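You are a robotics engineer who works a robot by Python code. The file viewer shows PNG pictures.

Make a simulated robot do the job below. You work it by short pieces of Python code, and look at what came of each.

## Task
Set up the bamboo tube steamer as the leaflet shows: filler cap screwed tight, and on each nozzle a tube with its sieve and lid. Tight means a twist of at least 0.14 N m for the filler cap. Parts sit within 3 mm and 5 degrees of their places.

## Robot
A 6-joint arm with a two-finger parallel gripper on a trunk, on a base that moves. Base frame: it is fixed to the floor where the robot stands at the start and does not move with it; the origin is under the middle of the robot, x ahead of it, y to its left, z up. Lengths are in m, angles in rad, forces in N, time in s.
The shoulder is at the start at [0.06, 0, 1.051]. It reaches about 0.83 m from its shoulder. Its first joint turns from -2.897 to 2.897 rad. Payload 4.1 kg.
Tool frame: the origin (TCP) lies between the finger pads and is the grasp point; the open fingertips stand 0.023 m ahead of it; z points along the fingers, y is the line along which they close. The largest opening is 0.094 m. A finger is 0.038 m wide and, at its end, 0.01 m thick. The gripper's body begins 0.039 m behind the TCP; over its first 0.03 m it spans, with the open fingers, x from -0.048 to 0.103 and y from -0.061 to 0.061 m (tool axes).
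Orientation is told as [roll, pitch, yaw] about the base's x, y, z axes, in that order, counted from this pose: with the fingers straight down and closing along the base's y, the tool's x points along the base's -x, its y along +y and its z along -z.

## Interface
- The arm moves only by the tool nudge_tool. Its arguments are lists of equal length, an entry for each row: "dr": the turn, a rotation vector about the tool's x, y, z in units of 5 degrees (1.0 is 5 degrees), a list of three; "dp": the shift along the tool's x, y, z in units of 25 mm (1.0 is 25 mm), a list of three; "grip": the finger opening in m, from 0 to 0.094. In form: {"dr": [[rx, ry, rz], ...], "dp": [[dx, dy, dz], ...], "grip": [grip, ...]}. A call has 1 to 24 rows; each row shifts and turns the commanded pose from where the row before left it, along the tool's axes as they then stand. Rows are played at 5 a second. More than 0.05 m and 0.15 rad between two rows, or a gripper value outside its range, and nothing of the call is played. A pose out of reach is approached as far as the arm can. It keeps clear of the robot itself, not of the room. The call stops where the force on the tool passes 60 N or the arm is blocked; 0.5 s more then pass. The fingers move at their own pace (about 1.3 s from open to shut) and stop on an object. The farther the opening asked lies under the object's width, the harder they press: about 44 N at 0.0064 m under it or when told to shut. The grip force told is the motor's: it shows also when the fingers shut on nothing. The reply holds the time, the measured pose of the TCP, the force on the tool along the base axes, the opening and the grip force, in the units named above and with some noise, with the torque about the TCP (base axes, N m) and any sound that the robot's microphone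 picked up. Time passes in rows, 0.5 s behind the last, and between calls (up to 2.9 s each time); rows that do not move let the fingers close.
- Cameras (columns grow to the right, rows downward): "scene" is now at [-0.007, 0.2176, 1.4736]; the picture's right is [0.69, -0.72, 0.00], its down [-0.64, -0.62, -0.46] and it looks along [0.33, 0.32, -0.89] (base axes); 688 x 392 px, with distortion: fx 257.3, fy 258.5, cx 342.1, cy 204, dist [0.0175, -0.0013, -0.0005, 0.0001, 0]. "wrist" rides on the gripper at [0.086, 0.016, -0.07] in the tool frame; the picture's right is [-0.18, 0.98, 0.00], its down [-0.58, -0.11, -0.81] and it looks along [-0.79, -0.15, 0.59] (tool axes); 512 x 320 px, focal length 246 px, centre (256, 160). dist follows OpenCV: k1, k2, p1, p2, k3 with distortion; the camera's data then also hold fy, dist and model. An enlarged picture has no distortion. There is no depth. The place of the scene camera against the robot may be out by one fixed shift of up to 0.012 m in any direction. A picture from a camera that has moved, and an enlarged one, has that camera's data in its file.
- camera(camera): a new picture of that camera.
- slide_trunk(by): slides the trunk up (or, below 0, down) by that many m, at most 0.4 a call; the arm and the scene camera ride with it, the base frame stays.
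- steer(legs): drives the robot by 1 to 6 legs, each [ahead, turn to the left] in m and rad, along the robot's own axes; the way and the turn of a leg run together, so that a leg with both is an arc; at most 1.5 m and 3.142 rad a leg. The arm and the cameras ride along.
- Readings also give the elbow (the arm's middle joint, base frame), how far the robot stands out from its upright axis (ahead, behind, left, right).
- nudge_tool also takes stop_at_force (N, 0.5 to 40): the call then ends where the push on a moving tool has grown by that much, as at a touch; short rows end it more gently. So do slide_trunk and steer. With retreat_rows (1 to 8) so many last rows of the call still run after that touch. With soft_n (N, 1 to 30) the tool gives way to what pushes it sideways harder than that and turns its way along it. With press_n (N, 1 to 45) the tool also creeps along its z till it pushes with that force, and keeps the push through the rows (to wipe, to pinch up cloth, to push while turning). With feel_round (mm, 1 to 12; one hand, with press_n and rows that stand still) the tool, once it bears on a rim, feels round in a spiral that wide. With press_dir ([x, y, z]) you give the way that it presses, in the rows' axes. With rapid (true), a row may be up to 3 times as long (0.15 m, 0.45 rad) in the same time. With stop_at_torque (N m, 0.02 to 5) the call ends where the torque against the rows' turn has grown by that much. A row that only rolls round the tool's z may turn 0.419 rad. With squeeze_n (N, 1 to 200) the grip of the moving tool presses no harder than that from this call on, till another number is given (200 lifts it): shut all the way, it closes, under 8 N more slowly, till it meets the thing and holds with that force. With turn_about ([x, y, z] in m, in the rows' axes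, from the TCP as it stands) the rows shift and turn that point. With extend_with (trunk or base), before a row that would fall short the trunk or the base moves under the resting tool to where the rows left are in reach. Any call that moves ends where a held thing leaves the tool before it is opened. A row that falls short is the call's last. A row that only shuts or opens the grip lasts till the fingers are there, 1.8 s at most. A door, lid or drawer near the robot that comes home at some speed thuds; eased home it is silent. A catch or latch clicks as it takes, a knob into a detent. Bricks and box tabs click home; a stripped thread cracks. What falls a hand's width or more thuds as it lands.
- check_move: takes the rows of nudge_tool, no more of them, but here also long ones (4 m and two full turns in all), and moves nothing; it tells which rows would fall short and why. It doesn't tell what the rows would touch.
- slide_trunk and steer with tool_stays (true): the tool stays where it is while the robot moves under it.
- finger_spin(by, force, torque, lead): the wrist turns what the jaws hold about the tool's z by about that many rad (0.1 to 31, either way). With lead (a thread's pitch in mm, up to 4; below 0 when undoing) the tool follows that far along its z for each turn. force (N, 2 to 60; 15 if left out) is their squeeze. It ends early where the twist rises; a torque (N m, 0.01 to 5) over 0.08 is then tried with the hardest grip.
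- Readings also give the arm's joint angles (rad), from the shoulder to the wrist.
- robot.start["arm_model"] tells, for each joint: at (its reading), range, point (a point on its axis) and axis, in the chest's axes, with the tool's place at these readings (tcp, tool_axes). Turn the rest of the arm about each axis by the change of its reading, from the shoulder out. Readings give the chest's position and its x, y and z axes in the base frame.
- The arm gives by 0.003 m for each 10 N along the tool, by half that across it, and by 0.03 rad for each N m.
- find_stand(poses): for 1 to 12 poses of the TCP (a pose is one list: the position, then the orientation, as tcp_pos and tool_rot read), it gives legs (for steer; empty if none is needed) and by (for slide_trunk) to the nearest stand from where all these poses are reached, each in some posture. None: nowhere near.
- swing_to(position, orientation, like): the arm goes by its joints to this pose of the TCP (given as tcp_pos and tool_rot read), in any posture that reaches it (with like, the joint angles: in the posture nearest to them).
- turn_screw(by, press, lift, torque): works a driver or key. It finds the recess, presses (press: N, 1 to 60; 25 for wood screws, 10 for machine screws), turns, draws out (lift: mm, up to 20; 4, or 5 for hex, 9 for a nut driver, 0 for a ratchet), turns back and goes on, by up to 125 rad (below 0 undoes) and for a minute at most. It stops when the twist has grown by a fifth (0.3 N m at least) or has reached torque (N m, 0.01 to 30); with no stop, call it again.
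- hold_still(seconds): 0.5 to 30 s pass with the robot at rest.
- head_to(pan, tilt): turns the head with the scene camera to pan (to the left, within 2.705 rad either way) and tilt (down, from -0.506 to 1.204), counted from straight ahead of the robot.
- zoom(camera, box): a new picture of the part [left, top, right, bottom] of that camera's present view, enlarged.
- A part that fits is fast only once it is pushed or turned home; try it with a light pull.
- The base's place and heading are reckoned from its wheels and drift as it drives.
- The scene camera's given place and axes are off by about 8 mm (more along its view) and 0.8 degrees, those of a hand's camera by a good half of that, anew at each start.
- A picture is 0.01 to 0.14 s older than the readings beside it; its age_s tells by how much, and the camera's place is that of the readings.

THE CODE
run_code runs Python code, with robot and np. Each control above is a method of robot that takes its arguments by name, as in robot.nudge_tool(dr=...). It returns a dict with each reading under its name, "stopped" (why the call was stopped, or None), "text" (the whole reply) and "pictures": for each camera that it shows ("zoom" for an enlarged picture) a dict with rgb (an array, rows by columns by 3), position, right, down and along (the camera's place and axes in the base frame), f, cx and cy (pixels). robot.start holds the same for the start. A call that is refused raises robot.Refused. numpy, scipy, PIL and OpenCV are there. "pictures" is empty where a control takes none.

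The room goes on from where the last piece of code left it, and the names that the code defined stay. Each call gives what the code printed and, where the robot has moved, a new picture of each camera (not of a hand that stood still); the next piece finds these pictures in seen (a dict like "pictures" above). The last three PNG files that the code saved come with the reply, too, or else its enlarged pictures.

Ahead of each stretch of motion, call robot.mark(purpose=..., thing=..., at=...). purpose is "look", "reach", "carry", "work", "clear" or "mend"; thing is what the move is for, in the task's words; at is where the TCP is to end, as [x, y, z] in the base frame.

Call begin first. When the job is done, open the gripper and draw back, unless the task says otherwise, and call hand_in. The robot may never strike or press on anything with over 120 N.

Request:
begin()

```text
The code runs in /workdir/runs/start0.
time_s: 0.0
tcp_pos: [0.3413, 0.1263, 1.1479]
tool_rot: [-0.001, 0.002, 0.0]
contact_force: [0.6, 0.3, 0.0]
moment: [-0.01, 0.0, -0.01]
gripper_width: 0.0939
gripper_force: 0.0
joint angles: [-0.421, -0.206, 0.0, 1.997, 0.0, 1.351, 0.421]
elbow: [0.034, -0.0131, 1.3647]
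trunk travel left (down, up): [-0.481, 0.109]
robot x, y, heading: [-0.0008, 0.0011, 0.002]
stands out: [0.39, 0.255, 0.3, 0.268]
chest position: [0.0011, 0.0004, 1.05]
chest axes: [[1.0, 0.0, 0.0], [0.0, 1.0, -0.0001], [0.0, 0.0001, 1.0]]
head pan, tilt: [0.766, 1.096]
at 0 s; pictures: scene, wrist
```

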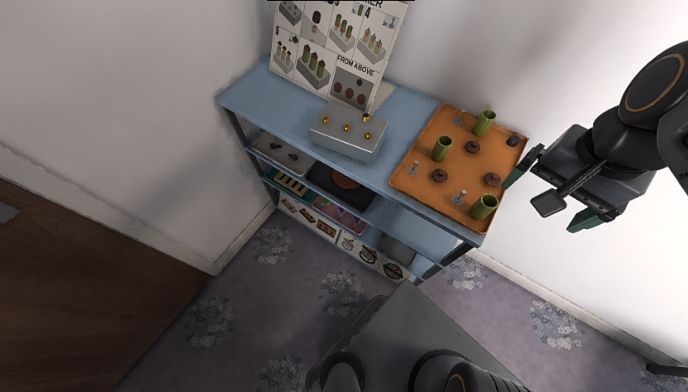

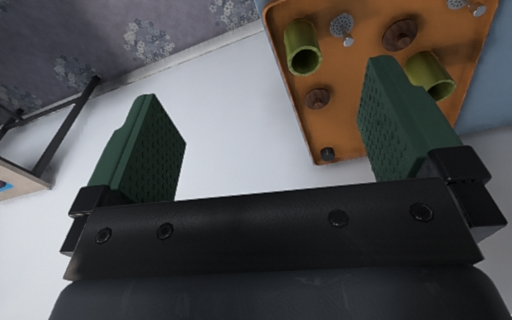

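```python
s=robot.start
print(s.keys())
for k,v in s.items():
    if k not in('pictures',): print(k,v)
for c,p in s['pictures'].items():
    print(c,{k:(v if k!='rgb' else v.shape) for k,v in p.items()})
z1=robot.zoom(camera='scene',box=[255,0,425,120])
z2=robot.zoom(camera='scene',box=[380,90,550,245])
z3=robot.zoom(camera='scene',box=[295,85,410,175])
```

```text
dict_keys(['stopped', 'text', 'time_s', 'tcp_pos', 'tool_rot', 'contact_force', 'moment', 'gripper_width', 'gripper_force', 'joint angles', 'elbow', 'trunk travel left (down, up)', 'robot x, y, heading', 'stands out', 'chest position', 'chest axes', 'head pan, tilt', 'pictures', 'arm_model'])
stopped None
text time_s: 0.0
tcp_pos: [0.3413, 0.1263, 1.1479]
tool_rot: [-0.001, 0.002, 0.0]
contact_force: [0.6, 0.3, 0.0]
moment: [-0.01, 0.0, -0.01]
gripper_width: 0.0939
gripper_force: 0.0
joint angles: [-0.421, -0.206, 0.0, 1.997, 0.0, 1.351, 0.421]
elbow: [0.034, -0.0131, 1.3647]
trunk travel left (down, up): [-0.481, 0.109]
robot x, y, heading: [-0.0008, 0.0011, 0.002]
stands out: [0.39, 0.255, 0.3, 0.268]
chest position: [0.0011, 0.0004, 1.05]
chest axes: [[1.0, 0.0, 0.0], [0.0, 1.0, -0.0001], [0.0, 0.0001, 1.0]]
head pan, tilt: [0.766, 1.096]
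time_s 0.0
tcp_pos [0.3413, 0.1263, 1.1479]
tool_rot [-0.001, 0.002, 0.0]
contact_force [0.6, 0.3, 0.0]
moment [-0.01, 0.0, -0.01]
gripper_width 0.0939
gripper_force 0.0
joint angles [-0.421, -0.206, 0.0, 1.997, 0.0, 1.351, 0.421]
elbow [0.034, -0.0131, 1.3647]
trunk travel left (down, up) [-0.481, 0.109]
robot x, y, heading [-0.0008, 0.0011, 0.002]
stands out [0.39, 0.255, 0.3, 0.268]
chest position [0.0011, 0.0004, 1.05]
chest axes [[1.0, 0.0, 0.0], [0.0, 1.0, -0.0001], [0.0, 0.0001, 1.0]]
head pan, tilt [0.766, 1.096]
arm_model {'at': [-0.42132, -0.20595, 0.0, 1.99718, 0.0, 1.35036, 0.42132], 'range': [[-2.86234, 2.86234], [-1.46608, 2.05949], [0.0, 0.0], [0.03491, 2.56563], [-2.86234, 2.86234], [-2.00713, 2.00713], [-3.00197, 3.00197]], 'point': [[0.06, -0.0001, -0.1608], [0.06, -0.0001, 0.0001], [0.0426, -0.0079, 0.0917], [0.0341, -0.0117, 0.313], [0.1373, 0.0345, 0.3248], [0.3413, 0.126, 0.2748], [0.3413, 0.126, 0.2048]], 'axis': [[0.0, 0.0001, -1.0], [-0.409, 0.9125, 0.0001], [0.0, 0.0, 0.0], [-0.409, 0.9125, 0.0001], [0.8904, 0.3991, -0.2186], [-0.409, 0.9125, 0.0], [0.0, 0.0, -1.0]], 'slides': [False, False, False, False, False, False, False], 'tcp': [0.3413, 0.126, 0.0978], 'tool_axes': [[-1.0, -0.0001, 0.0], [-0.0001, 1.0, 0.0], [0.0, 0.0, -1.0]]}
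scene {'position': array([-0.007 ,  0.2176,  1.4736]), 'right': array([ 6.94e-01, -7.20e-01,  1.00e-04]), 'down': array([-0.6403, -0.6172, -0.4573]), 'along': array([ 0.3293,  0.3173, -0.8893]), 'f': 257.3, 'cx': 342.1, 'cy': 204.0, 'fy': 258.5, 'dist': array([ 0.0175, -0.0013, -0.0005,  0.0001,  0.    ]), 'model': 'radial', 'age_s': 0.02, 'rgb': (392, 688, 3)}
wrist {'position': array([0.2561, 0.1436, 1.2198]), 'right': array([ 1.842e-01,  9.829e-01, -2.000e-04]), 'down': array([ 0.5813, -0.1088,  0.8063]), 'along': array([ 0.7926, -0.1486, -0.5914]), 'f': 246.4, 'cx': 256.0, 'cy': 160.0, 'age_s': 0.043, 'rgb': (320, 512, 3)}
at 0 s; pictures: 002_zoom.png, 003_zoom.png, 004_zoom.png
```

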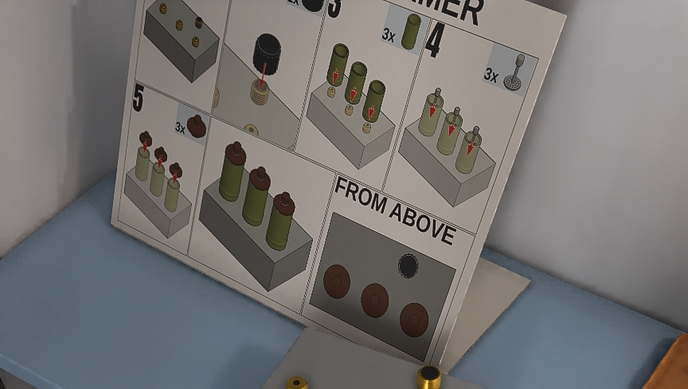

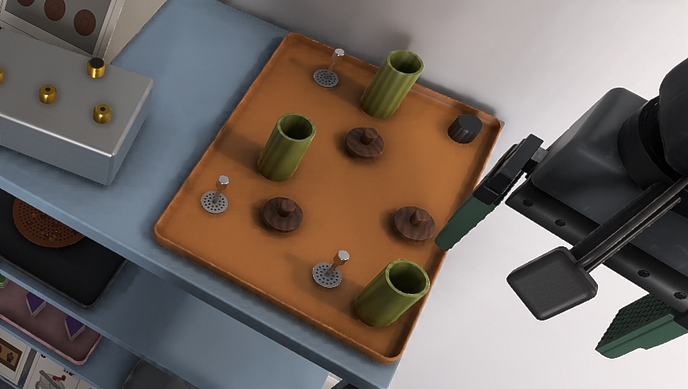

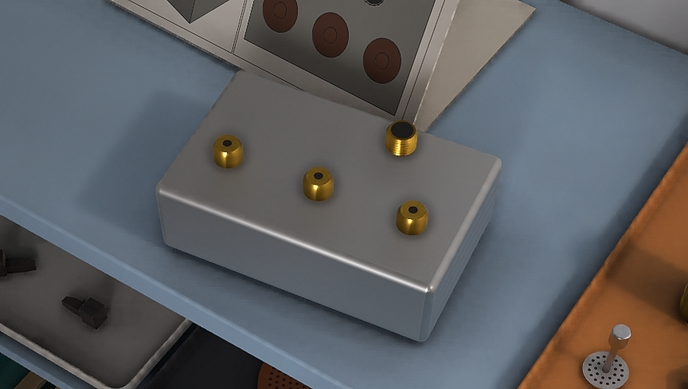

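```python
import cv2, pickle
from PIL import Image
from scipy.spatial.transform import Rotation as Rot
P0={'scene':robot.start['pictures']['scene'],'wrist':robot.start['pictures']['wrist']}
Z0={}
Z0['leaf']=z1['pictures']['zoom'];Z0['tray']=z2['pictures']['zoom'];Z0['base']=z3['pictures']['zoom']
print({k:(v if k!='rgb' else v.shape) for k,v in Z0['base'].items()})
Z0['t1']=robot.zoom(camera='scene',box=[430,98,545,163])['pictures']['zoom']
Z0['t2']=robot.zoom(camera='scene',box=[385,128,500,193])['pictures']['zoom']
Z0['t3']=robot.zoom(camera='scene',box=[420,165,535,240])['pictures']['zoom']
robot.mark(purpose='look',thing='leaflet',at=[0.3413,0.1263,1.1479])
r=robot.head_to(pan=0.766,tilt=0.85)
print(r['text'])
```

```text
{'position': array([-0.007 ,  0.2176,  1.4736]), 'right': array([ 6.94e-01, -7.20e-01,  1.00e-04]), 'down': array([-0.6403, -0.6172, -0.4573]), 'along': array([ 0.3293,  0.3173, -0.8893]), 'f': 1122.5, 'cx': 298.7, 'cy': 514.3, 'age_s': 0.02, 'rgb': (389, 688, 3)}
time_s: 1.2
tcp_pos: [0.3413, 0.1263, 1.1479]
tool_rot: [-0.001, 0.002, 0.0]
contact_force: [-0.2, -1.2, -0.2]
moment: [-0.01, 0.0, 0.01]
gripper_width: 0.0939
gripper_force: 0.0
joint angles: [-0.421, -0.206, 0.0, 1.997, 0.0, 1.351, 0.421]
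elbow: [0.034, -0.0131, 1.3647]
trunk travel left (down, up): [-0.481, 0.109]
robot x, y, heading: [-0.0008, 0.0011, 0.002]
stands out: [0.39, 0.255, 0.308, 0.268]
chest position: [0.0011, 0.0004, 1.05]
chest axes: [[1.0, 0.0, 0.0], [0.0, 1.0, -0.0001], [0.0, 0.0001, 1.0]]
head pan, tilt: [0.766, 0.852]
at 1 s; pictures: scene, wrist, 005_zoom.png, 006_zoom.png, 007_zoom.png
```

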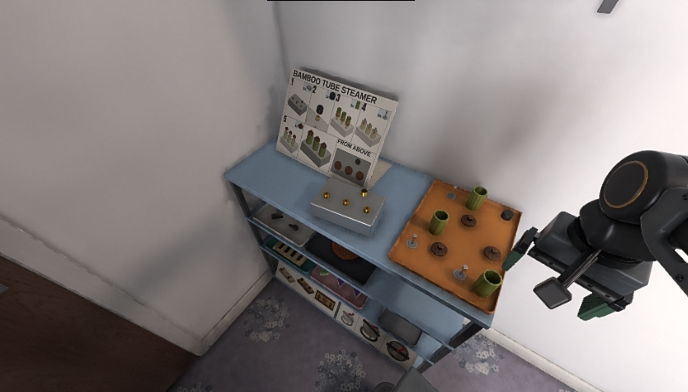

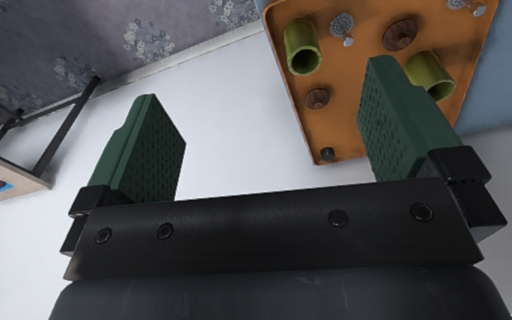

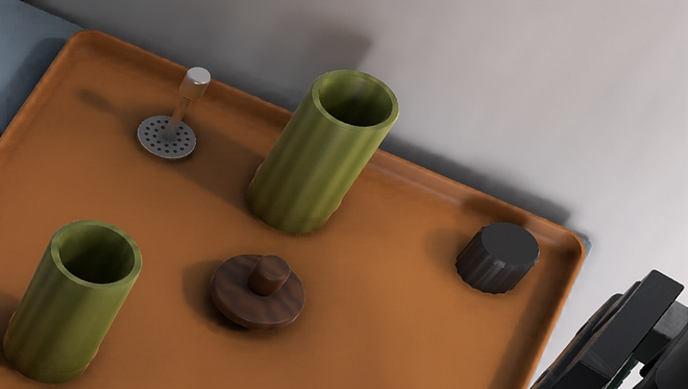

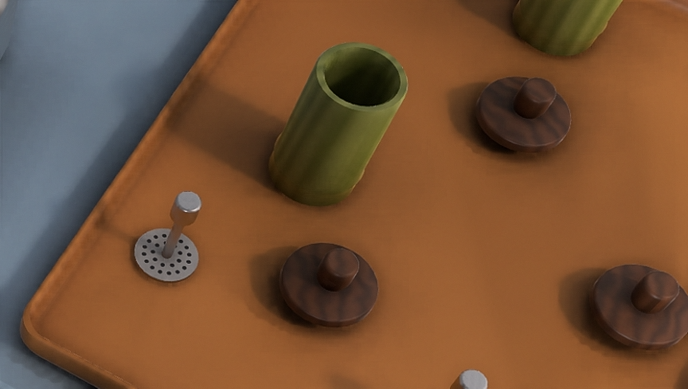

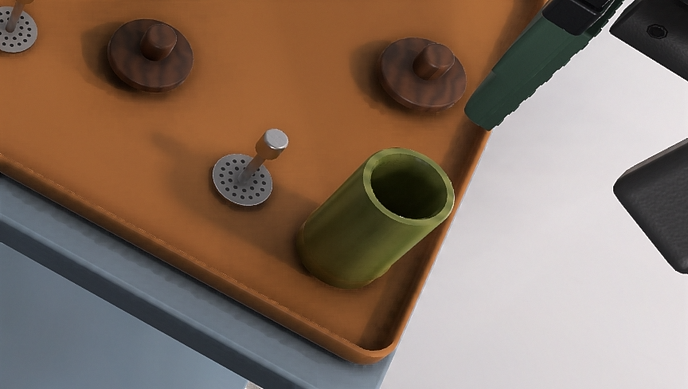

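```python
P1=dict(seen)
print({k:(v if k!='rgb' else v.shape) for k,v in P1['scene'].items()})
def big(p,name,s=2):
    im=Image.fromarray(p['rgb']); im=im.resize((im.width*s,im.height*s),Image.LANCZOS); im.save(name)
def zm(cam,box):
    return robot.zoom(camera=cam,box=[int(b) for b in box])['pictures']['zoom']
a=zm('scene',[283,62,398,127]); big(a,'l1.png')
b=zm('scene',[275,90,395,158]); big(b,'l2.png')
c=zm('scene',[270,118,390,190]); big(c,'l3.png')
```

```text
{'position': array([0.0069, 0.231 , 1.4941]), 'right': array([ 6.94e-01, -7.20e-01,  1.00e-04]), 'down': array([-0.5414, -0.5219, -0.6591]), 'along': array([ 0.4746,  0.4574, -0.752 ]), 'f': 257.3, 'cx': 342.1, 'cy': 204.0, 'fy': 258.5, 'dist': array([ 0.0175, -0.0013, -0.0005,  0.0001,  0.    ]), 'model': 'radial', 'age_s': 0.018, 'rgb': (392, 688, 3)}
at 1 s; pictures: l1.png, l2.png, l3.png
```

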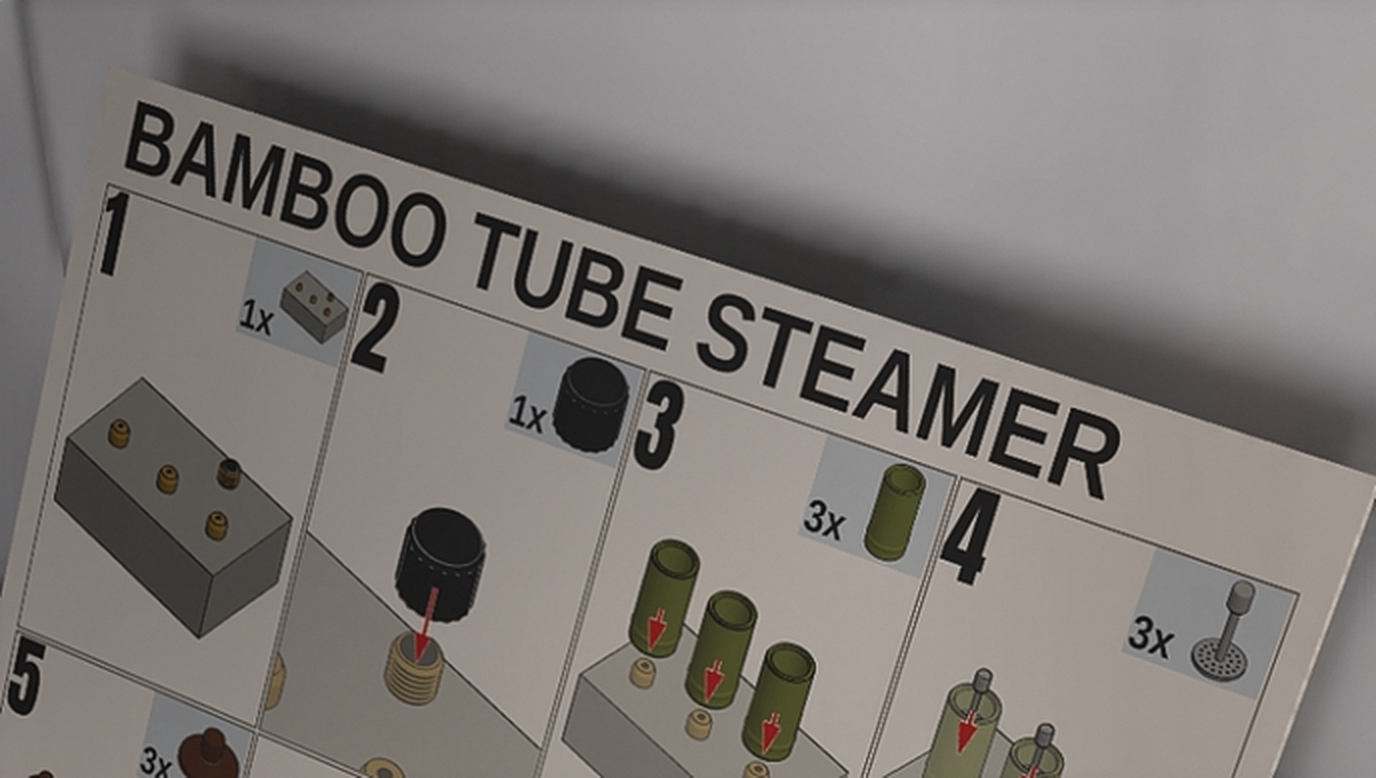

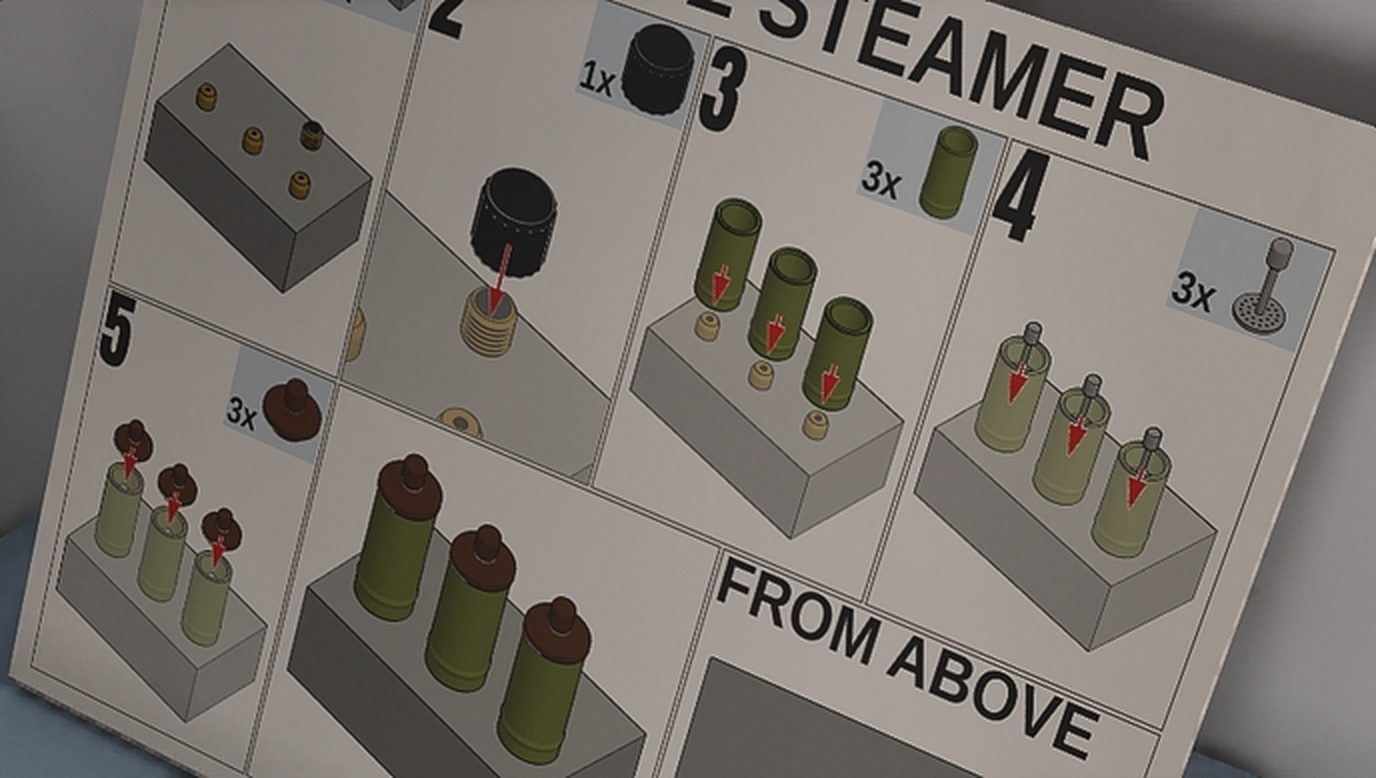

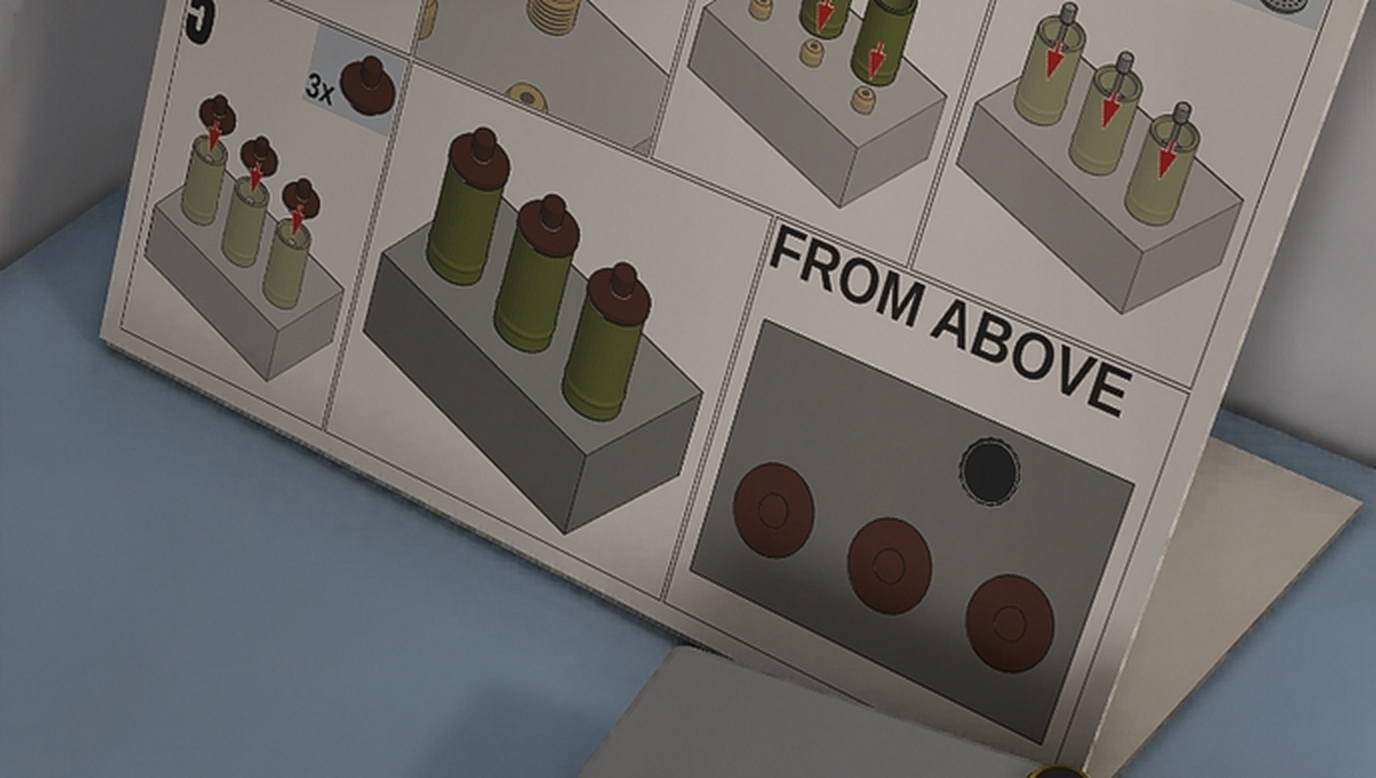

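```python
def ray(p,u,v):
    if 'dist' in p:
        K=np.array([[p['f'],0,p['cx']],[0,p['fy'],p['cy']],[0,0,1]])
        x,y=cv2.undistortPoints(np.array([[[u,v]]],float),K,np.array(p['dist']))[0,0]
    else:
        x=(u-p['cx'])/p['f'];y=(v-p['cy'])/p.get('fy',p['f'])
    d=np.array(p['along'])+x*np.array(p['right'])+y*np.array(p['down'])
    return np.array(p['position']),d/np.linalg.norm(d)
def proj(p,X):
    X=np.atleast_2d(X)-np.array(p['position'])
    z=X@np.array(p['along']);x=X@np.array(p['right'])/z;y=X@np.array(p['down'])/z
    if 'dist' in p:
        k1,k2,p1,p2,k3=p['dist'];r2=x*x+y*y;k=1+k1*r2+k2*r2*r2+k3*r2**3
        x,y=x*k+2*p1*x*y+p2*(r2+2*x*x),y*k+p1*(r2+2*y*y)+2*p2*x*y
    return np.stack([p['cx']+p['f']*x,p['cy']+p.get('fy',p['f'])*y],-1)
def onz(p,u,v,z):
    o,d=ray(p,u,v);return o+d*(z-o[2])/d[2]
def tri(obs):
    A=np.zeros((3,3));b=np.zeros(3);R=[]
    for p,u,v in obs:
        o,d=ray(p,u,v);M=np.eye(3)-np.outer(d,d);A+=M;b+=M@o;R.append((o,M))
    X=np.linalg.solve(A,b)
    return X,[round(float(np.linalg.norm(M@(X-o))),4) for o,M in R]
np.set_printoptions(precision=4,suppress=True,linewidth=150)
W0={}
W0['a']=zm('wrist',[270,0,400,81])
W0['b']=zm('wrist',[375,0,505,110])
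W0['c']=zm('wrist',[275,82,405,172])
for k in 'abc':
    big(W0[k],'w%s.png'%k); print({kk:(v if kk!='rgb' else v.shape) for kk,v in W0[k].items()})
```

```text
{'position': array([0.2561, 0.1436, 1.2198]), 'right': array([ 0.1842,  0.9829, -0.0002]), 'down': array([ 0.5813, -0.1087,  0.8064]), 'along': array([ 0.7926, -0.1486, -0.5914]), 'f': 970.4, 'cx': -55.1, 'cy': 630.2, 'age_s': 0.042, 'rgb': (320, 512, 3)}
{'position': array([0.2561, 0.1436, 1.2198]), 'right': array([ 0.1842,  0.9829, -0.0002]), 'down': array([ 0.5813, -0.1087,  0.8064]), 'along': array([ 0.7926, -0.1486, -0.5914]), 'f': 716.8, 'cx': -232.7, 'cy': 465.5, 'age_s': 0.042, 'rgb': (320, 512, 3)}
{'position': array([0.2561, 0.1436, 1.2198]), 'right': array([ 0.1842,  0.9829, -0.0002]), 'down': array([ 0.5813, -0.1087,  0.8064]), 'along': array([ 0.7926, -0.1486, -0.5914]), 'f': 876.1, 'cx': -42.7, 'cy': 277.3, 'age_s': 0.042, 'rgb': (320, 512, 3)}
at 1 s; pictures: wa.png, wb.png, wc.png
```

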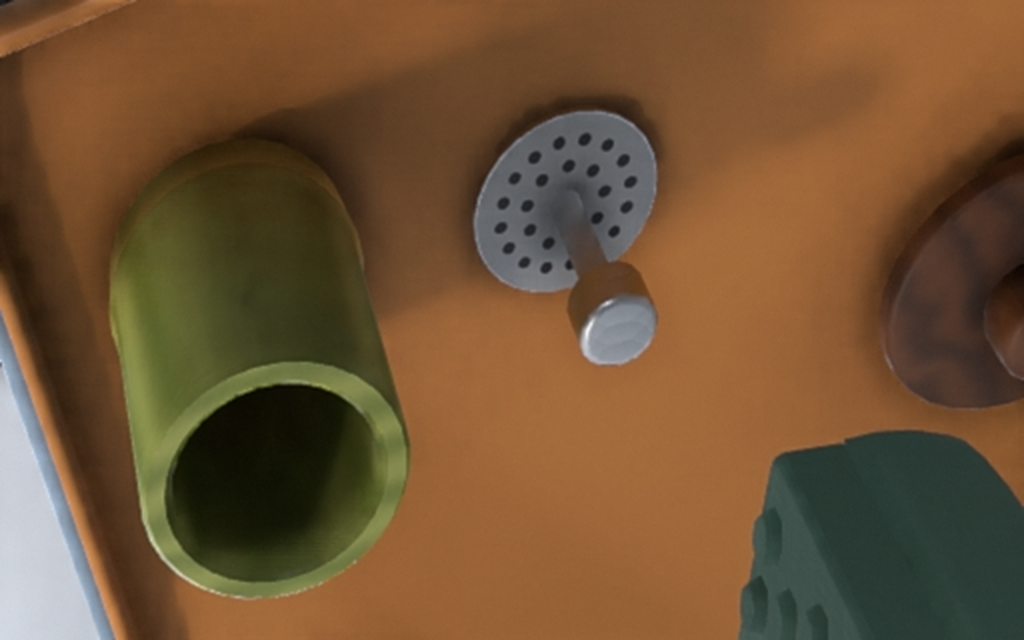

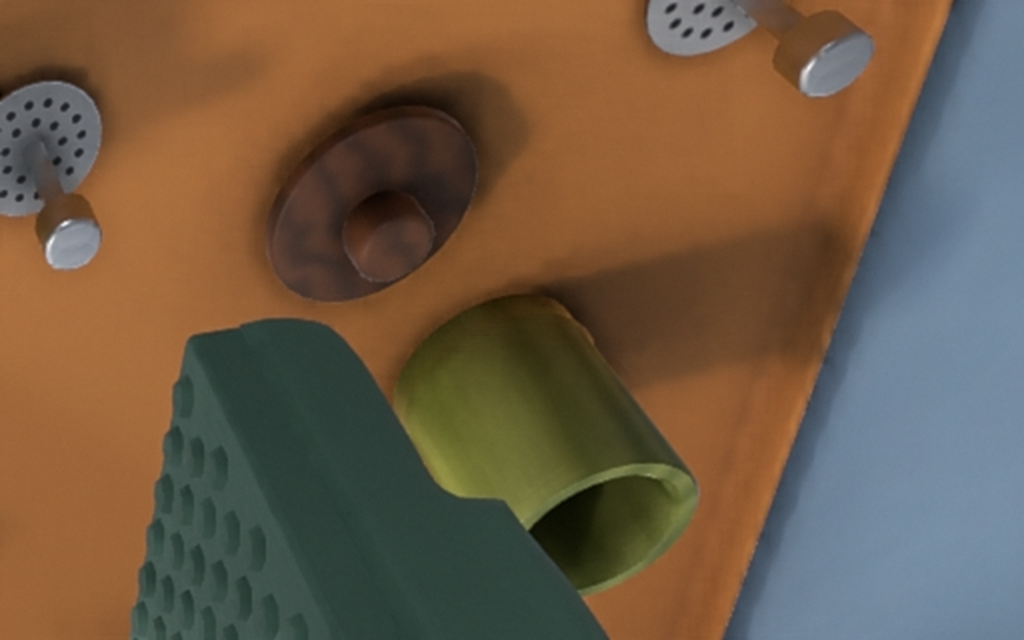

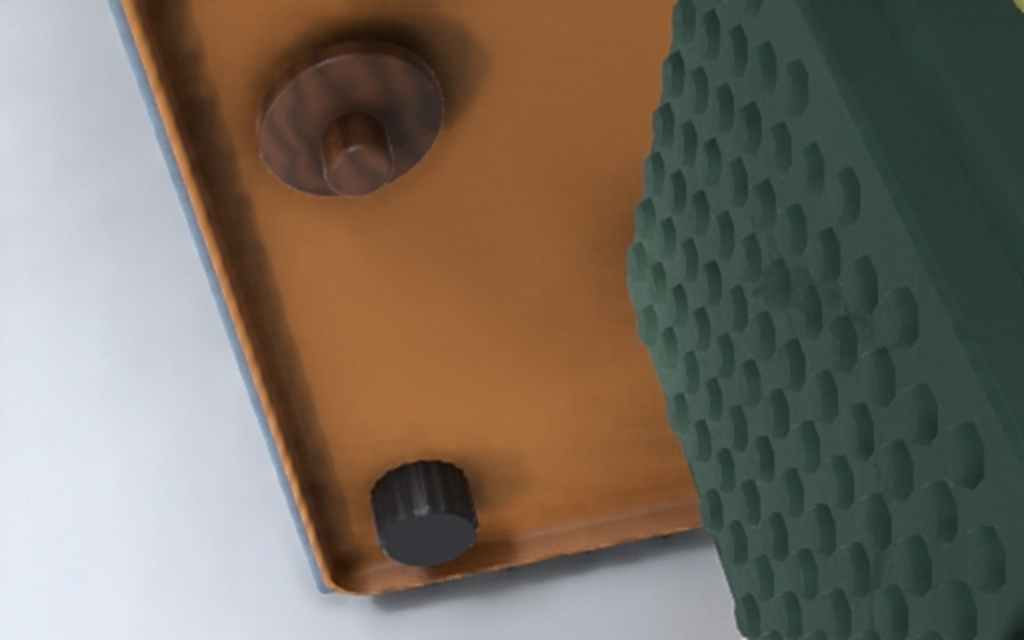

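```python
def h2(u,v,s=2): return ((u+0.5)/s-0.5,(v+0.5)/s-0.5)
pairs={
'tubeC_top':[(Z0['t3'],409,186),(W0['a'],*h2(275,480))],
'sieveC_knob':[(Z0['t3'],275.5,138.5),(W0['a'],*h2(618,330))],
'sieveC_disc':[(Z0['t3'],242,180),(W0['a'],*h2(566,201))],
'lidC_knob':[(Z0['t3'],437,54),(W0['c'],*h2(359,170))],
'lidB_knob':[(Z0['t2'],341,262),(W0['b'],*h2(396,248))],
'sieveB_knob':[(Z0['t2'],189,201.5),(W0['b'],*h2(836,64))],
'cap':[(Z0['t1'],509.5,243.5),(W0['c'],*h2(427,539))],
}
for k,o in pairs.items(): print(k,*tri(o))
```

```text
tubeC_top [0.4265 0.1681 0.954 ] [0.0024, 0.0024]
sieveC_knob [0.4276 0.2232 0.9279] [0.0024, 0.0024]
sieveC_disc [0.4272 0.2231 0.8879] [0.0027, 0.0027]
lidC_knob [0.5281 0.1911 0.9228] [0.0022, 0.0022]
lidB_knob [0.4488 0.296  0.9158] [0.0021, 0.0021]
sieveB_knob [0.4168 0.3586 0.9312] [0.0017, 0.0017]
cap [0.6626 0.2114 0.9296] [0.0006, 0.0006]
at 1 s; pictures: none, as the robot has not moved
```

```python
S0=P0['scene']
zt=0.886
for n,(p,u,v,z) in {
'shelf FL':(S0,215,97,0.883),'shelf FR':(S0,479,243,0.883),'shelf BR':(Z0['t1'],592,238,0.883),'shelf back':(Z0['base'],687,55,0.883),'shelf back2':(Z0['base'],560,0,0.883),
'box bottom FR':(Z0['base'],423,344,0.883),'box bottom FL':(Z0['base'],163,246,0.883),
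'tubeA top':(Z0['t1'],356,98,0.958),'tubeB top':(Z0['t2'],362,75,0.956),'tubeC top':(Z0['t3'],409,186,0.954),
'sieveA disc':(Z0['t1'],167,137,0.888),'sieveA knob':(Z0['t1'],198.5,75,0.93),
'sieveB disc':(Z0['t2'],167,255,0.888),'lidA':(Z0['t1'],275,268,0.918),
'cap top':(Z0['t1'],509.5,243.5,0.915),
'leaflet BL':(Z0['leaf'],111,226,0.883),'leaflet foot R':(Z0['leaf'],531,280,0.883),
}.items(): print(n,onz(p,u,v,z))
for z in (0.93,0.94,0.95):
    print(z,[onz(Z0['base'],u,v,z) for u,v in [(431,289),(156,187),(502,158),(240,68)]])
for z in (0.955,0.965):
    print(z,[onz(Z0['base'],u,v,z) for u,v in [(227,143),(318,176),(413,209.5),(402,130.5)]])
```

```text
shelf FL [0.2051 0.9955 0.883 ]
shelf FR [0.3632 0.1211 0.883 ]
shelf BR [0.7506 0.1834 0.883 ]
shelf back [0.6923 0.4874 0.883 ]
shelf back2 [0.6744 0.5934 0.883 ]
box bottom FR [0.3555 0.4562 0.883 ]
box bottom FL [0.2947 0.6355 0.883 ]
tubeA top [0.658  0.3029 0.958 ]
tubeB top [0.5013 0.3378 0.956 ]
tubeC top [0.4239 0.1668 0.954 ]
sieveA disc [0.657  0.3701 0.888 ]
sieveA knob [0.6548 0.3703 0.93  ]
sieveB disc [0.4171 0.3582 0.888 ]
lidA [0.5877 0.2822 0.918 ]
cap top [0.6797 0.2115 0.915 ]
leaflet BL [0.4112 0.9732 0.883 ]
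leaflet foot R [0.6539 0.6008 0.883 ]
0.93 [array([0.3608, 0.4605, 0.93  ]), array([0.3006, 0.641 , 0.93  ]), array([0.4739, 0.4972, 0.93  ]), array([0.4137, 0.6789, 0.93  ])]
0.94 [array([0.354, 0.456, 0.94 ]), array([0.2949, 0.6332, 0.94  ]), array([0.465 , 0.4921, 0.94  ]), array([0.406 , 0.6704, 0.94  ])]
0.95 [array([0.3473, 0.4515, 0.95  ]), array([0.2893, 0.6254, 0.95  ]), array([0.4562, 0.487 , 0.95  ]), array([0.3983, 0.6619, 0.95  ])]
0.955 [array([0.3421, 0.6163, 0.955 ]), array([0.3617, 0.5564, 0.955 ]), array([0.3819, 0.4966, 0.955 ]), array([0.4261, 0.5445, 0.955 ])]
0.965 [array([0.3353, 0.6086, 0.965 ]), array([0.3546, 0.5499, 0.965 ]), array([0.3744, 0.4912, 0.965 ]), array([0.4177, 0.5382, 0.965 ])]
at 1 s; pictures: none, as the robot has not moved
```

```python
poses=[[0.675,0.211,0.912,0,0,0.18],[0.675,0.211,1.02,0,0,0.18],[0.658,0.303,0.94,0,0,0.18],[0.657,0.37,0.93,0,0,0.18],[0.657,0.37,1.06,0,0,0.18],[0.658,0.303,1.06,0,0,0.18],
[0.425,0.167,0.94,0,0,0.18],[0.342,0.616,1.0,0,0,0.3],[0.342,0.616,1.10,0,0,0.3],[0.426,0.5445,0.97,0,0,0.3],[0.417,0.358,0.93,0,0,0.18]]
r=robot.find_stand(poses=poses); print(r['text'] if isinstance(r,dict) else r)
big(S0,'s0.png')
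```

```text
legs: [[0.0, 1.107], [0.1677, 0.0], [0.0, -0.845]]
by: 0.1
at 1 s; pictures: scene, wrist, s0.png
```

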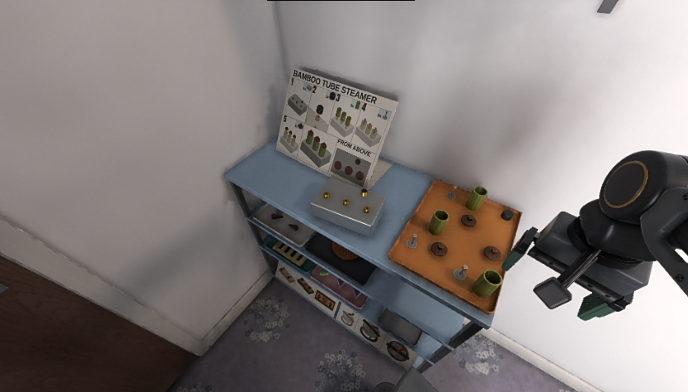

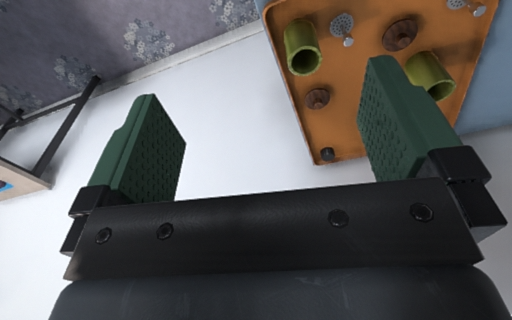

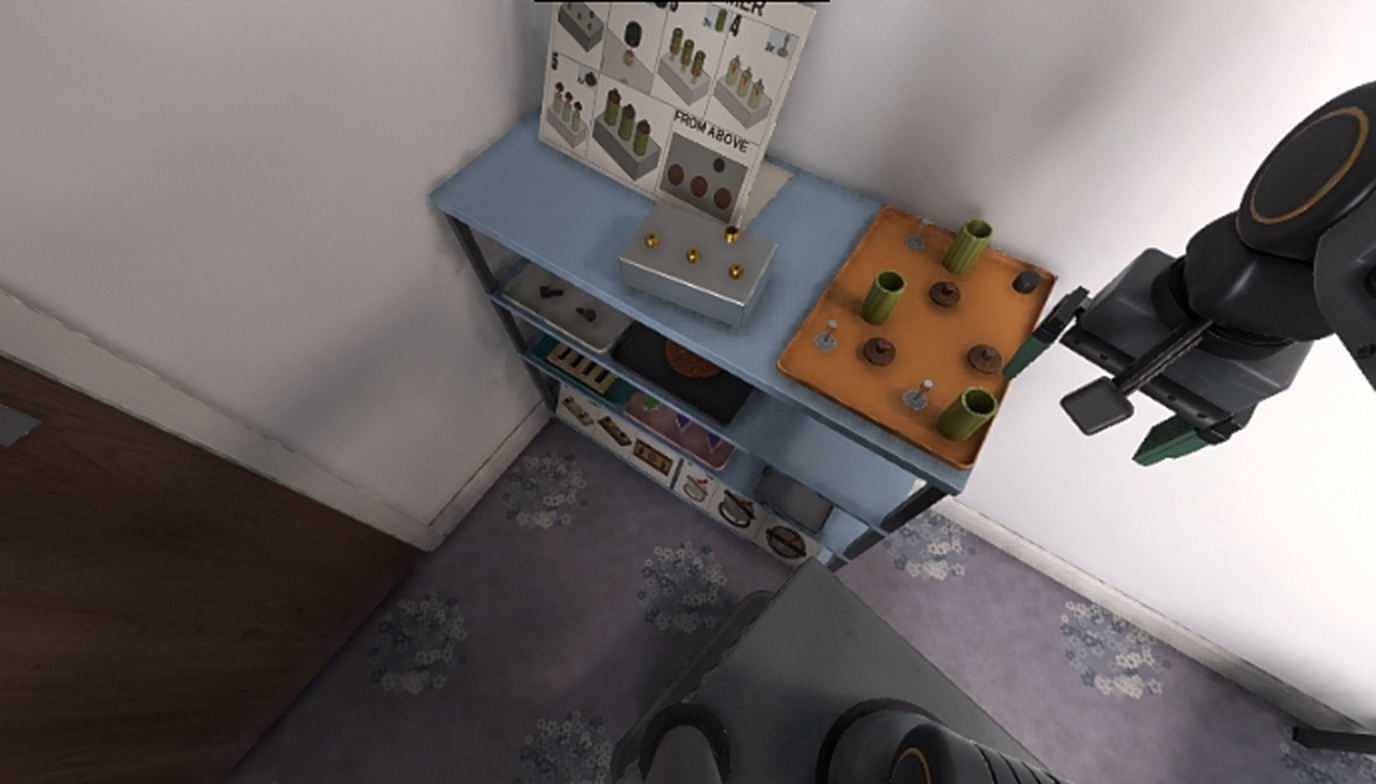

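```python
zb=zm('scene',[365,327,480,392]); big(zb,'zb.png')
def crop(p,box,s,name):
    im=Image.fromarray(p['rgb']).crop(box); im=im.resize((im.width*s,im.height*s),Image.BICUBIC); im.save(name)
crop(S0,(350,230,490,320),8,'c0.png')
am=robot.start['arm_model']
AP=np.array(am['point']);AX=np.array(am['axis']);AT=np.array(am['at']);RG=np.array(am['range'])
def fk(q):
    R=np.eye(3);t=np.zeros(3);pts=[]
    for i in range(7):
        pts.append(R@AP[i]+t)
        if i==2: continue
        Ri=Rot.from_rotvec(AX[i]/np.linalg.norm(AX[i])*(q[i]-AT[i])).as_matrix()
        ti=AP[i]-Ri@AP[i]
        t=R@ti+t;R=R@Ri
    return R@np.array(am['tcp'])+t,R@np.array(am['tool_axes']).T,np.array(pts)
print(fk(AT))
```

```text
(array([0.3413, 0.126 , 0.0978]), array([[-1.    , -0.0001,  0.    ],
       [-0.0001,  1.    ,  0.    ],
       [ 0.    ,  0.    , -1.    ]]), array([[ 0.06  , -0.0001, -0.1608],
       [ 0.06  , -0.0001,  0.0001],
       [ 0.0426, -0.0079,  0.0917],
       [ 0.0341, -0.0117,  0.313 ],
       [ 0.1373,  0.0345,  0.3248],
       [ 0.3413,  0.126 ,  0.2748],
       [ 0.3413,  0.126 ,  0.2048]]))
at 1 s; pictures: zb.png, c0.png
```

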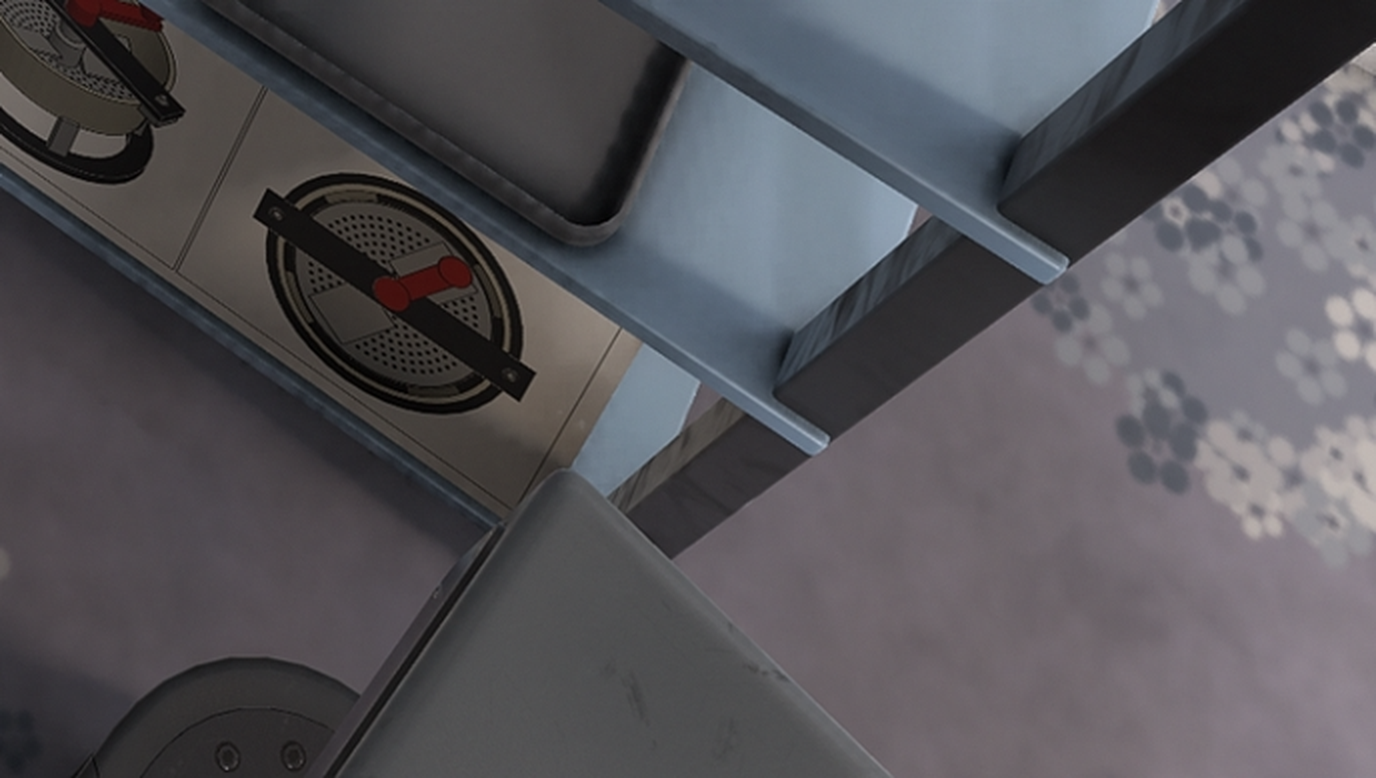

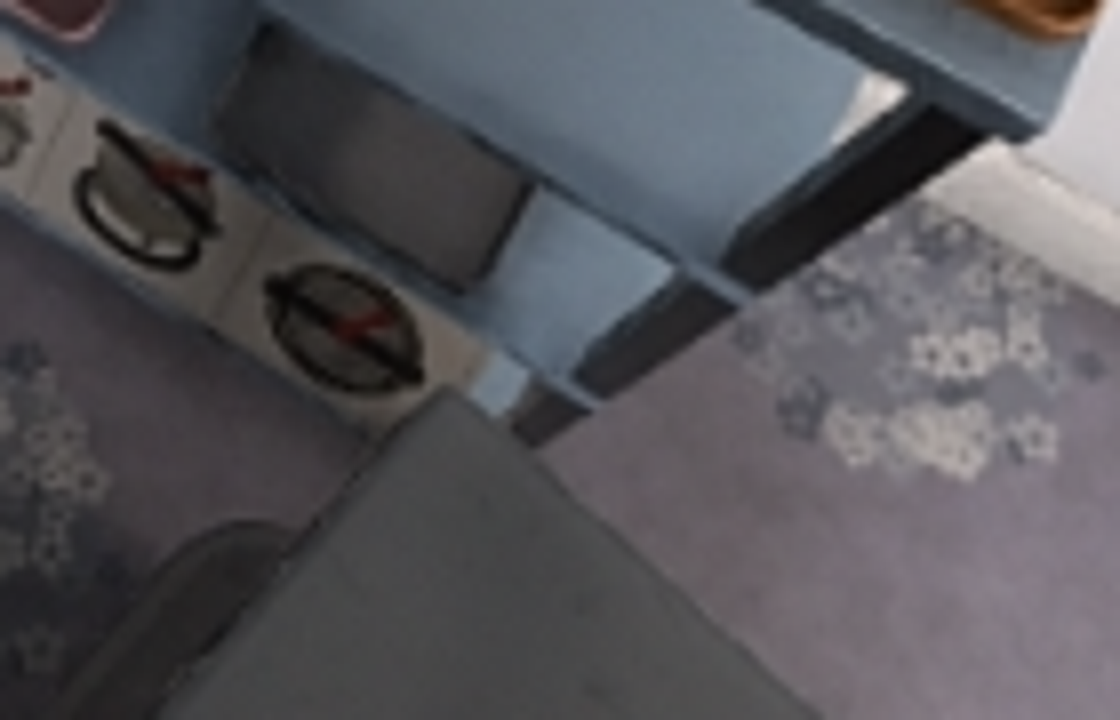

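```python
def cr(u,v,box=(350,230),s=8): return (box[0]+(u+.5)/s-.5,box[1]+(v+.5)/s-.5)
for n,a,b in [('base',(562,468),(445,385)),('sh2',(829,440),(597,403)),('sh1',(1068,260),(754,296))]:
    for off in (0,0.5):
        u,v=cr(*b); uu,vv=h2(*a)
        print(n,off,tri([(zb,uu+off,vv+off),(S0,u+off,v+off)]))
for z in (0.3,0.4,0.5,0.6,0.7,0.8): print(z,onz(zb,281,234,z),onz(zb,446,388,z),onz(zb,170,388,z),onz(zb,118,329,z-0.3))
```

```text
base 0 (array([0.188 , 0.1966, 0.846 ]), [0.0003, 0.0003])
base 0.5 (array([0.194 , 0.1948, 0.8255]), [0.0008, 0.0008])
sh2 0 (array([0.3806, 0.1179, 0.3812]), [0.0011, 0.0011])
sh2 0.5 (array([0.4076, 0.1087, 0.3026]), [0.0002, 0.0002])
sh1 0 (array([0.3939, 0.1141, 0.5803]), [0.0006, 0.0006])
sh1 0.5 (array([0.4136, 0.1073, 0.5346]), [0.0002, 0.0002])
0.3 [0.3402 0.1679 0.3   ] [0.342  0.0465 0.3   ] [0.2219 0.171  0.3   ] [0.2782 0.209  0.    ]
0.4 [0.3123 0.1732 0.4   ] [0.3139 0.0619 0.4   ] [0.2039 0.176  0.4   ] [0.2601 0.2105 0.1   ]
0.5 [0.2844 0.1785 0.5   ] [0.2858 0.0774 0.5   ] [0.1859 0.1811 0.5   ] [0.2419 0.2119 0.2   ]
0.6 [0.2565 0.1838 0.6   ] [0.2578 0.0928 0.6   ] [0.1679 0.1861 0.6   ] [0.2237 0.2134 0.3   ]
0.7 [0.2285 0.1891 0.7   ] [0.2297 0.1083 0.7   ] [0.1499 0.1911 0.7   ] [0.2056 0.2149 0.4   ]
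0.8 [0.2006 0.1943 0.8   ] [0.2017 0.1237 0.8   ] [0.1319 0.1961 0.8   ] [0.1874 0.2164 0.5   ]
at 1 s; pictures: none, as the robot has not moved
```

```python
robot.mark(purpose='reach',thing='filler cap',at=[0.293,0.328,1.228])
r=robot.steer(legs=[[0.0,0.55],[0.08,0.0]]); print(r['text'])
if not r['stopped']:
    r=robot.slide_trunk(by=0.08); print(r['text'])
    robot.mark(purpose='look',thing='steamer and parts on the tray',at=list(r['tcp_pos']))
    r=robot.head_to(pan=-0.1,tilt=0.95); print(r['text'])
```

```text
time_s: 4.2
tcp_pos: [0.2906, 0.3296, 1.1486]
tool_rot: [-0.001, 0.0, 0.558]
contact_force: [-0.5, -0.1, 0.0]
moment: [0.0, 0.03, -0.01]
gripper_width: 0.0939
gripper_force: 0.1
joint angles: [-0.422, -0.206, 0.0, 1.997, 0.0, 1.349, 0.422]
elbow: [0.1024, 0.0506, 1.3634]
trunk travel left (down, up): [-0.481, 0.109]
robot x, y, heading: [0.0707, 0.0433, 0.557]
stands out: [0.39, 0.261, 0.308, 0.268]
chest position: [0.0677, 0.0424, 1.051]
chest axes: [[0.8494, 0.5277, 0.0002], [-0.5277, 0.8494, -0.0001], [-0.0002, 0.0, 1.0]]
head pan, tilt: [0.766, 0.852]
time_s: 5.7
tcp_pos: [0.2899, 0.3298, 1.2282]
tool_rot: [-0.001, 0.0, 0.558]
contact_force: [0.4, 0.0, 0.6]
moment: [-0.03, 0.01, -0.02]
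gripper_width: 0.0939
gripper_force: 0.0
joint angles: [-0.422, -0.204, 0.0, 1.998, 0.0, 1.349, 0.422]
elbow: [0.1037, 0.0515, 1.4443]
trunk travel left (down, up): [-0.561, 0.029]
robot x, y, heading: [0.0705, 0.0432, 0.557]
stands out: [0.391, 0.261, 0.308, 0.268]
chest position: [0.0686, 0.0414, 1.1297]
chest axes: [[0.8494, 0.5278, 0.0], [-0.5278, 0.8494, -0.0001], [-0.0001, 0.0001, 1.0]]
head pan, tilt: [0.766, 0.852]
time_s: 7.3
tcp_pos: [0.2914, 0.3294, 1.2291]
tool_rot: [-0.001, 0.0, 0.558]
contact_force: [-0.7, 0.3, 0.1]
moment: [-0.01, -0.02, -0.02]
gripper_width: 0.0939
gripper_force: 0.0
joint angles: [-0.422, -0.206, 0.0, 1.997, 0.0, 1.351, 0.422]
elbow: [0.1036, 0.0484, 1.4436]
trunk travel left (down, up): [-0.561, 0.029]
robot x, y, heading: [0.0706, 0.0432, 0.557]
stands out: [0.39, 0.261, 0.276, 0.268]
chest position: [0.0687, 0.0413, 1.1297]
chest axes: [[0.8494, 0.5278, 0.0], [-0.5278, 0.8494, -0.0001], [-0.0001, 0.0, 1.0]]
head pan, tilt: [-0.098, 0.949]
at 7 s; pictures: scene, wrist
```

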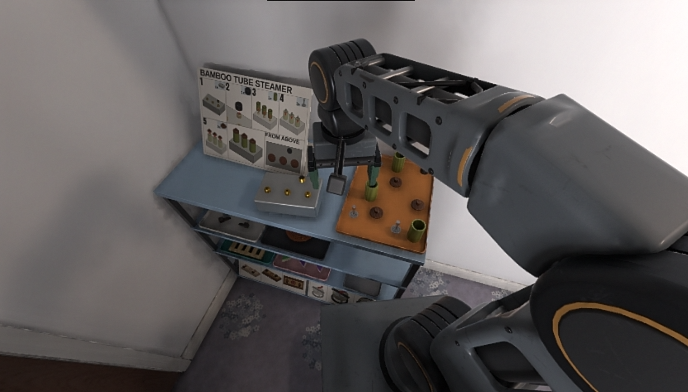

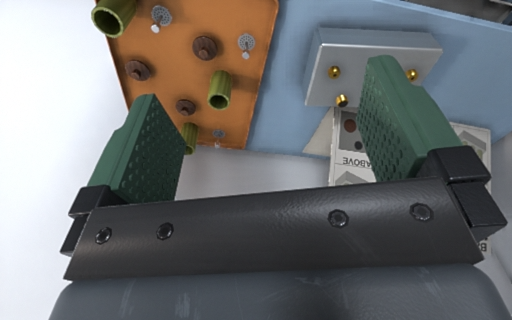

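```python
def zat(cam,p,X,mag=6):
    H,W=p['rgb'].shape[:2]
    u,v=proj(p,np.array(X,float))[0]
    w=int(round(W/mag));h=int(round(H/mag))
    l=int(np.clip(round(u-w/2),0,W-w));t=int(np.clip(round(v-h/2),0,H-h))
    z=zm(cam,[l,t,l+w,t+h]); z['cam']=cam
    return z
def sheet(ps,name,cols=2,s=1):
    ims=[Image.fromarray(p['rgb'] if isinstance(p,dict) else p) for p in ps]
    w=max(i.width for i in ims);h=max(i.height for i in ims)
    rows=(len(ims)+cols-1)//cols
    S=Image.new('RGB',(w*cols,h*rows))
    for k,i in enumerate(ims): S.paste(i,((k%cols)*w,(k//cols)*h))
    if s!=1: S=S.resize((int(S.width*s),int(S.height*s)),Image.LANCZOS)
    S.save(name)
P2=dict(seen)
for c in P2: print({k:(v if k!='rgb' else v.shape) for k,v in P2[c].items()})
G={'tubeA':[0.658,0.303,0.957],'tubeB':[0.501,0.338,0.956],'tubeC':[0.425,0.167,0.954],
'sieveA':[0.656,0.370,0.91],'sieveB':[0.417,0.358,0.91],'sieveC':[0.427,0.223,0.91],
'lidA':[0.588,0.282,0.91],'lidB':[0.449,0.296,0.91],'lidC':[0.53,0.191,0.91],'cap':[0.678,0.211,0.91],
'n1':[0.342,0.616,0.955],'n2':[0.362,0.556,0.955],'n3':[0.382,0.497,0.955],'neck':[0.426,0.5445,0.955]}
S2={k:zat('scene',P2['scene'],G[k]) for k in ['n2','lidB','lidA','tubeC']}
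W2={k:zat('wrist',P2['wrist'],G[k]) for k in ['n1','n3','neck','sieveB','sieveC','sieveA','tubeB','tubeC','lidA','lidB','lidC']}
sheet(list(S2.values()),'s2.png')
sheet(list(W2.values())[:6],'w2a.png',3)
sheet(list(W2.values())[6:],'w2b.png',3)
```

```text
{'position': array([0.0057, 0.1895, 1.565 ]), 'right': array([ 0.4417, -0.8972,  0.0001]), 'down': array([-0.729 , -0.3589, -0.5828]), 'along': array([ 0.5229,  0.2574, -0.8126]), 'f': 257.3, 'cx': 342.1, 'cy': 204.0, 'fy': 258.5, 'dist': array([ 0.0175, -0.0013, -0.0005,  0.0001,  0.    ]), 'model': 'radial', 'age_s': 0.042, 'rgb': (392, 688, 3)}
{'position': array([0.2114, 0.2985, 1.2993]), 'right': array([-0.3631,  0.9318,  0.0002]), 'down': array([0.5513, 0.2147, 0.8062]), 'along': array([ 0.7511,  0.2928, -0.5917]), 'f': 246.4, 'cx': 256.0, 'cy': 160.0, 'age_s': 0.032, 'rgb': (320, 512, 3)}
at 7 s; pictures: s2.png, w2a.png, w2b.png
```

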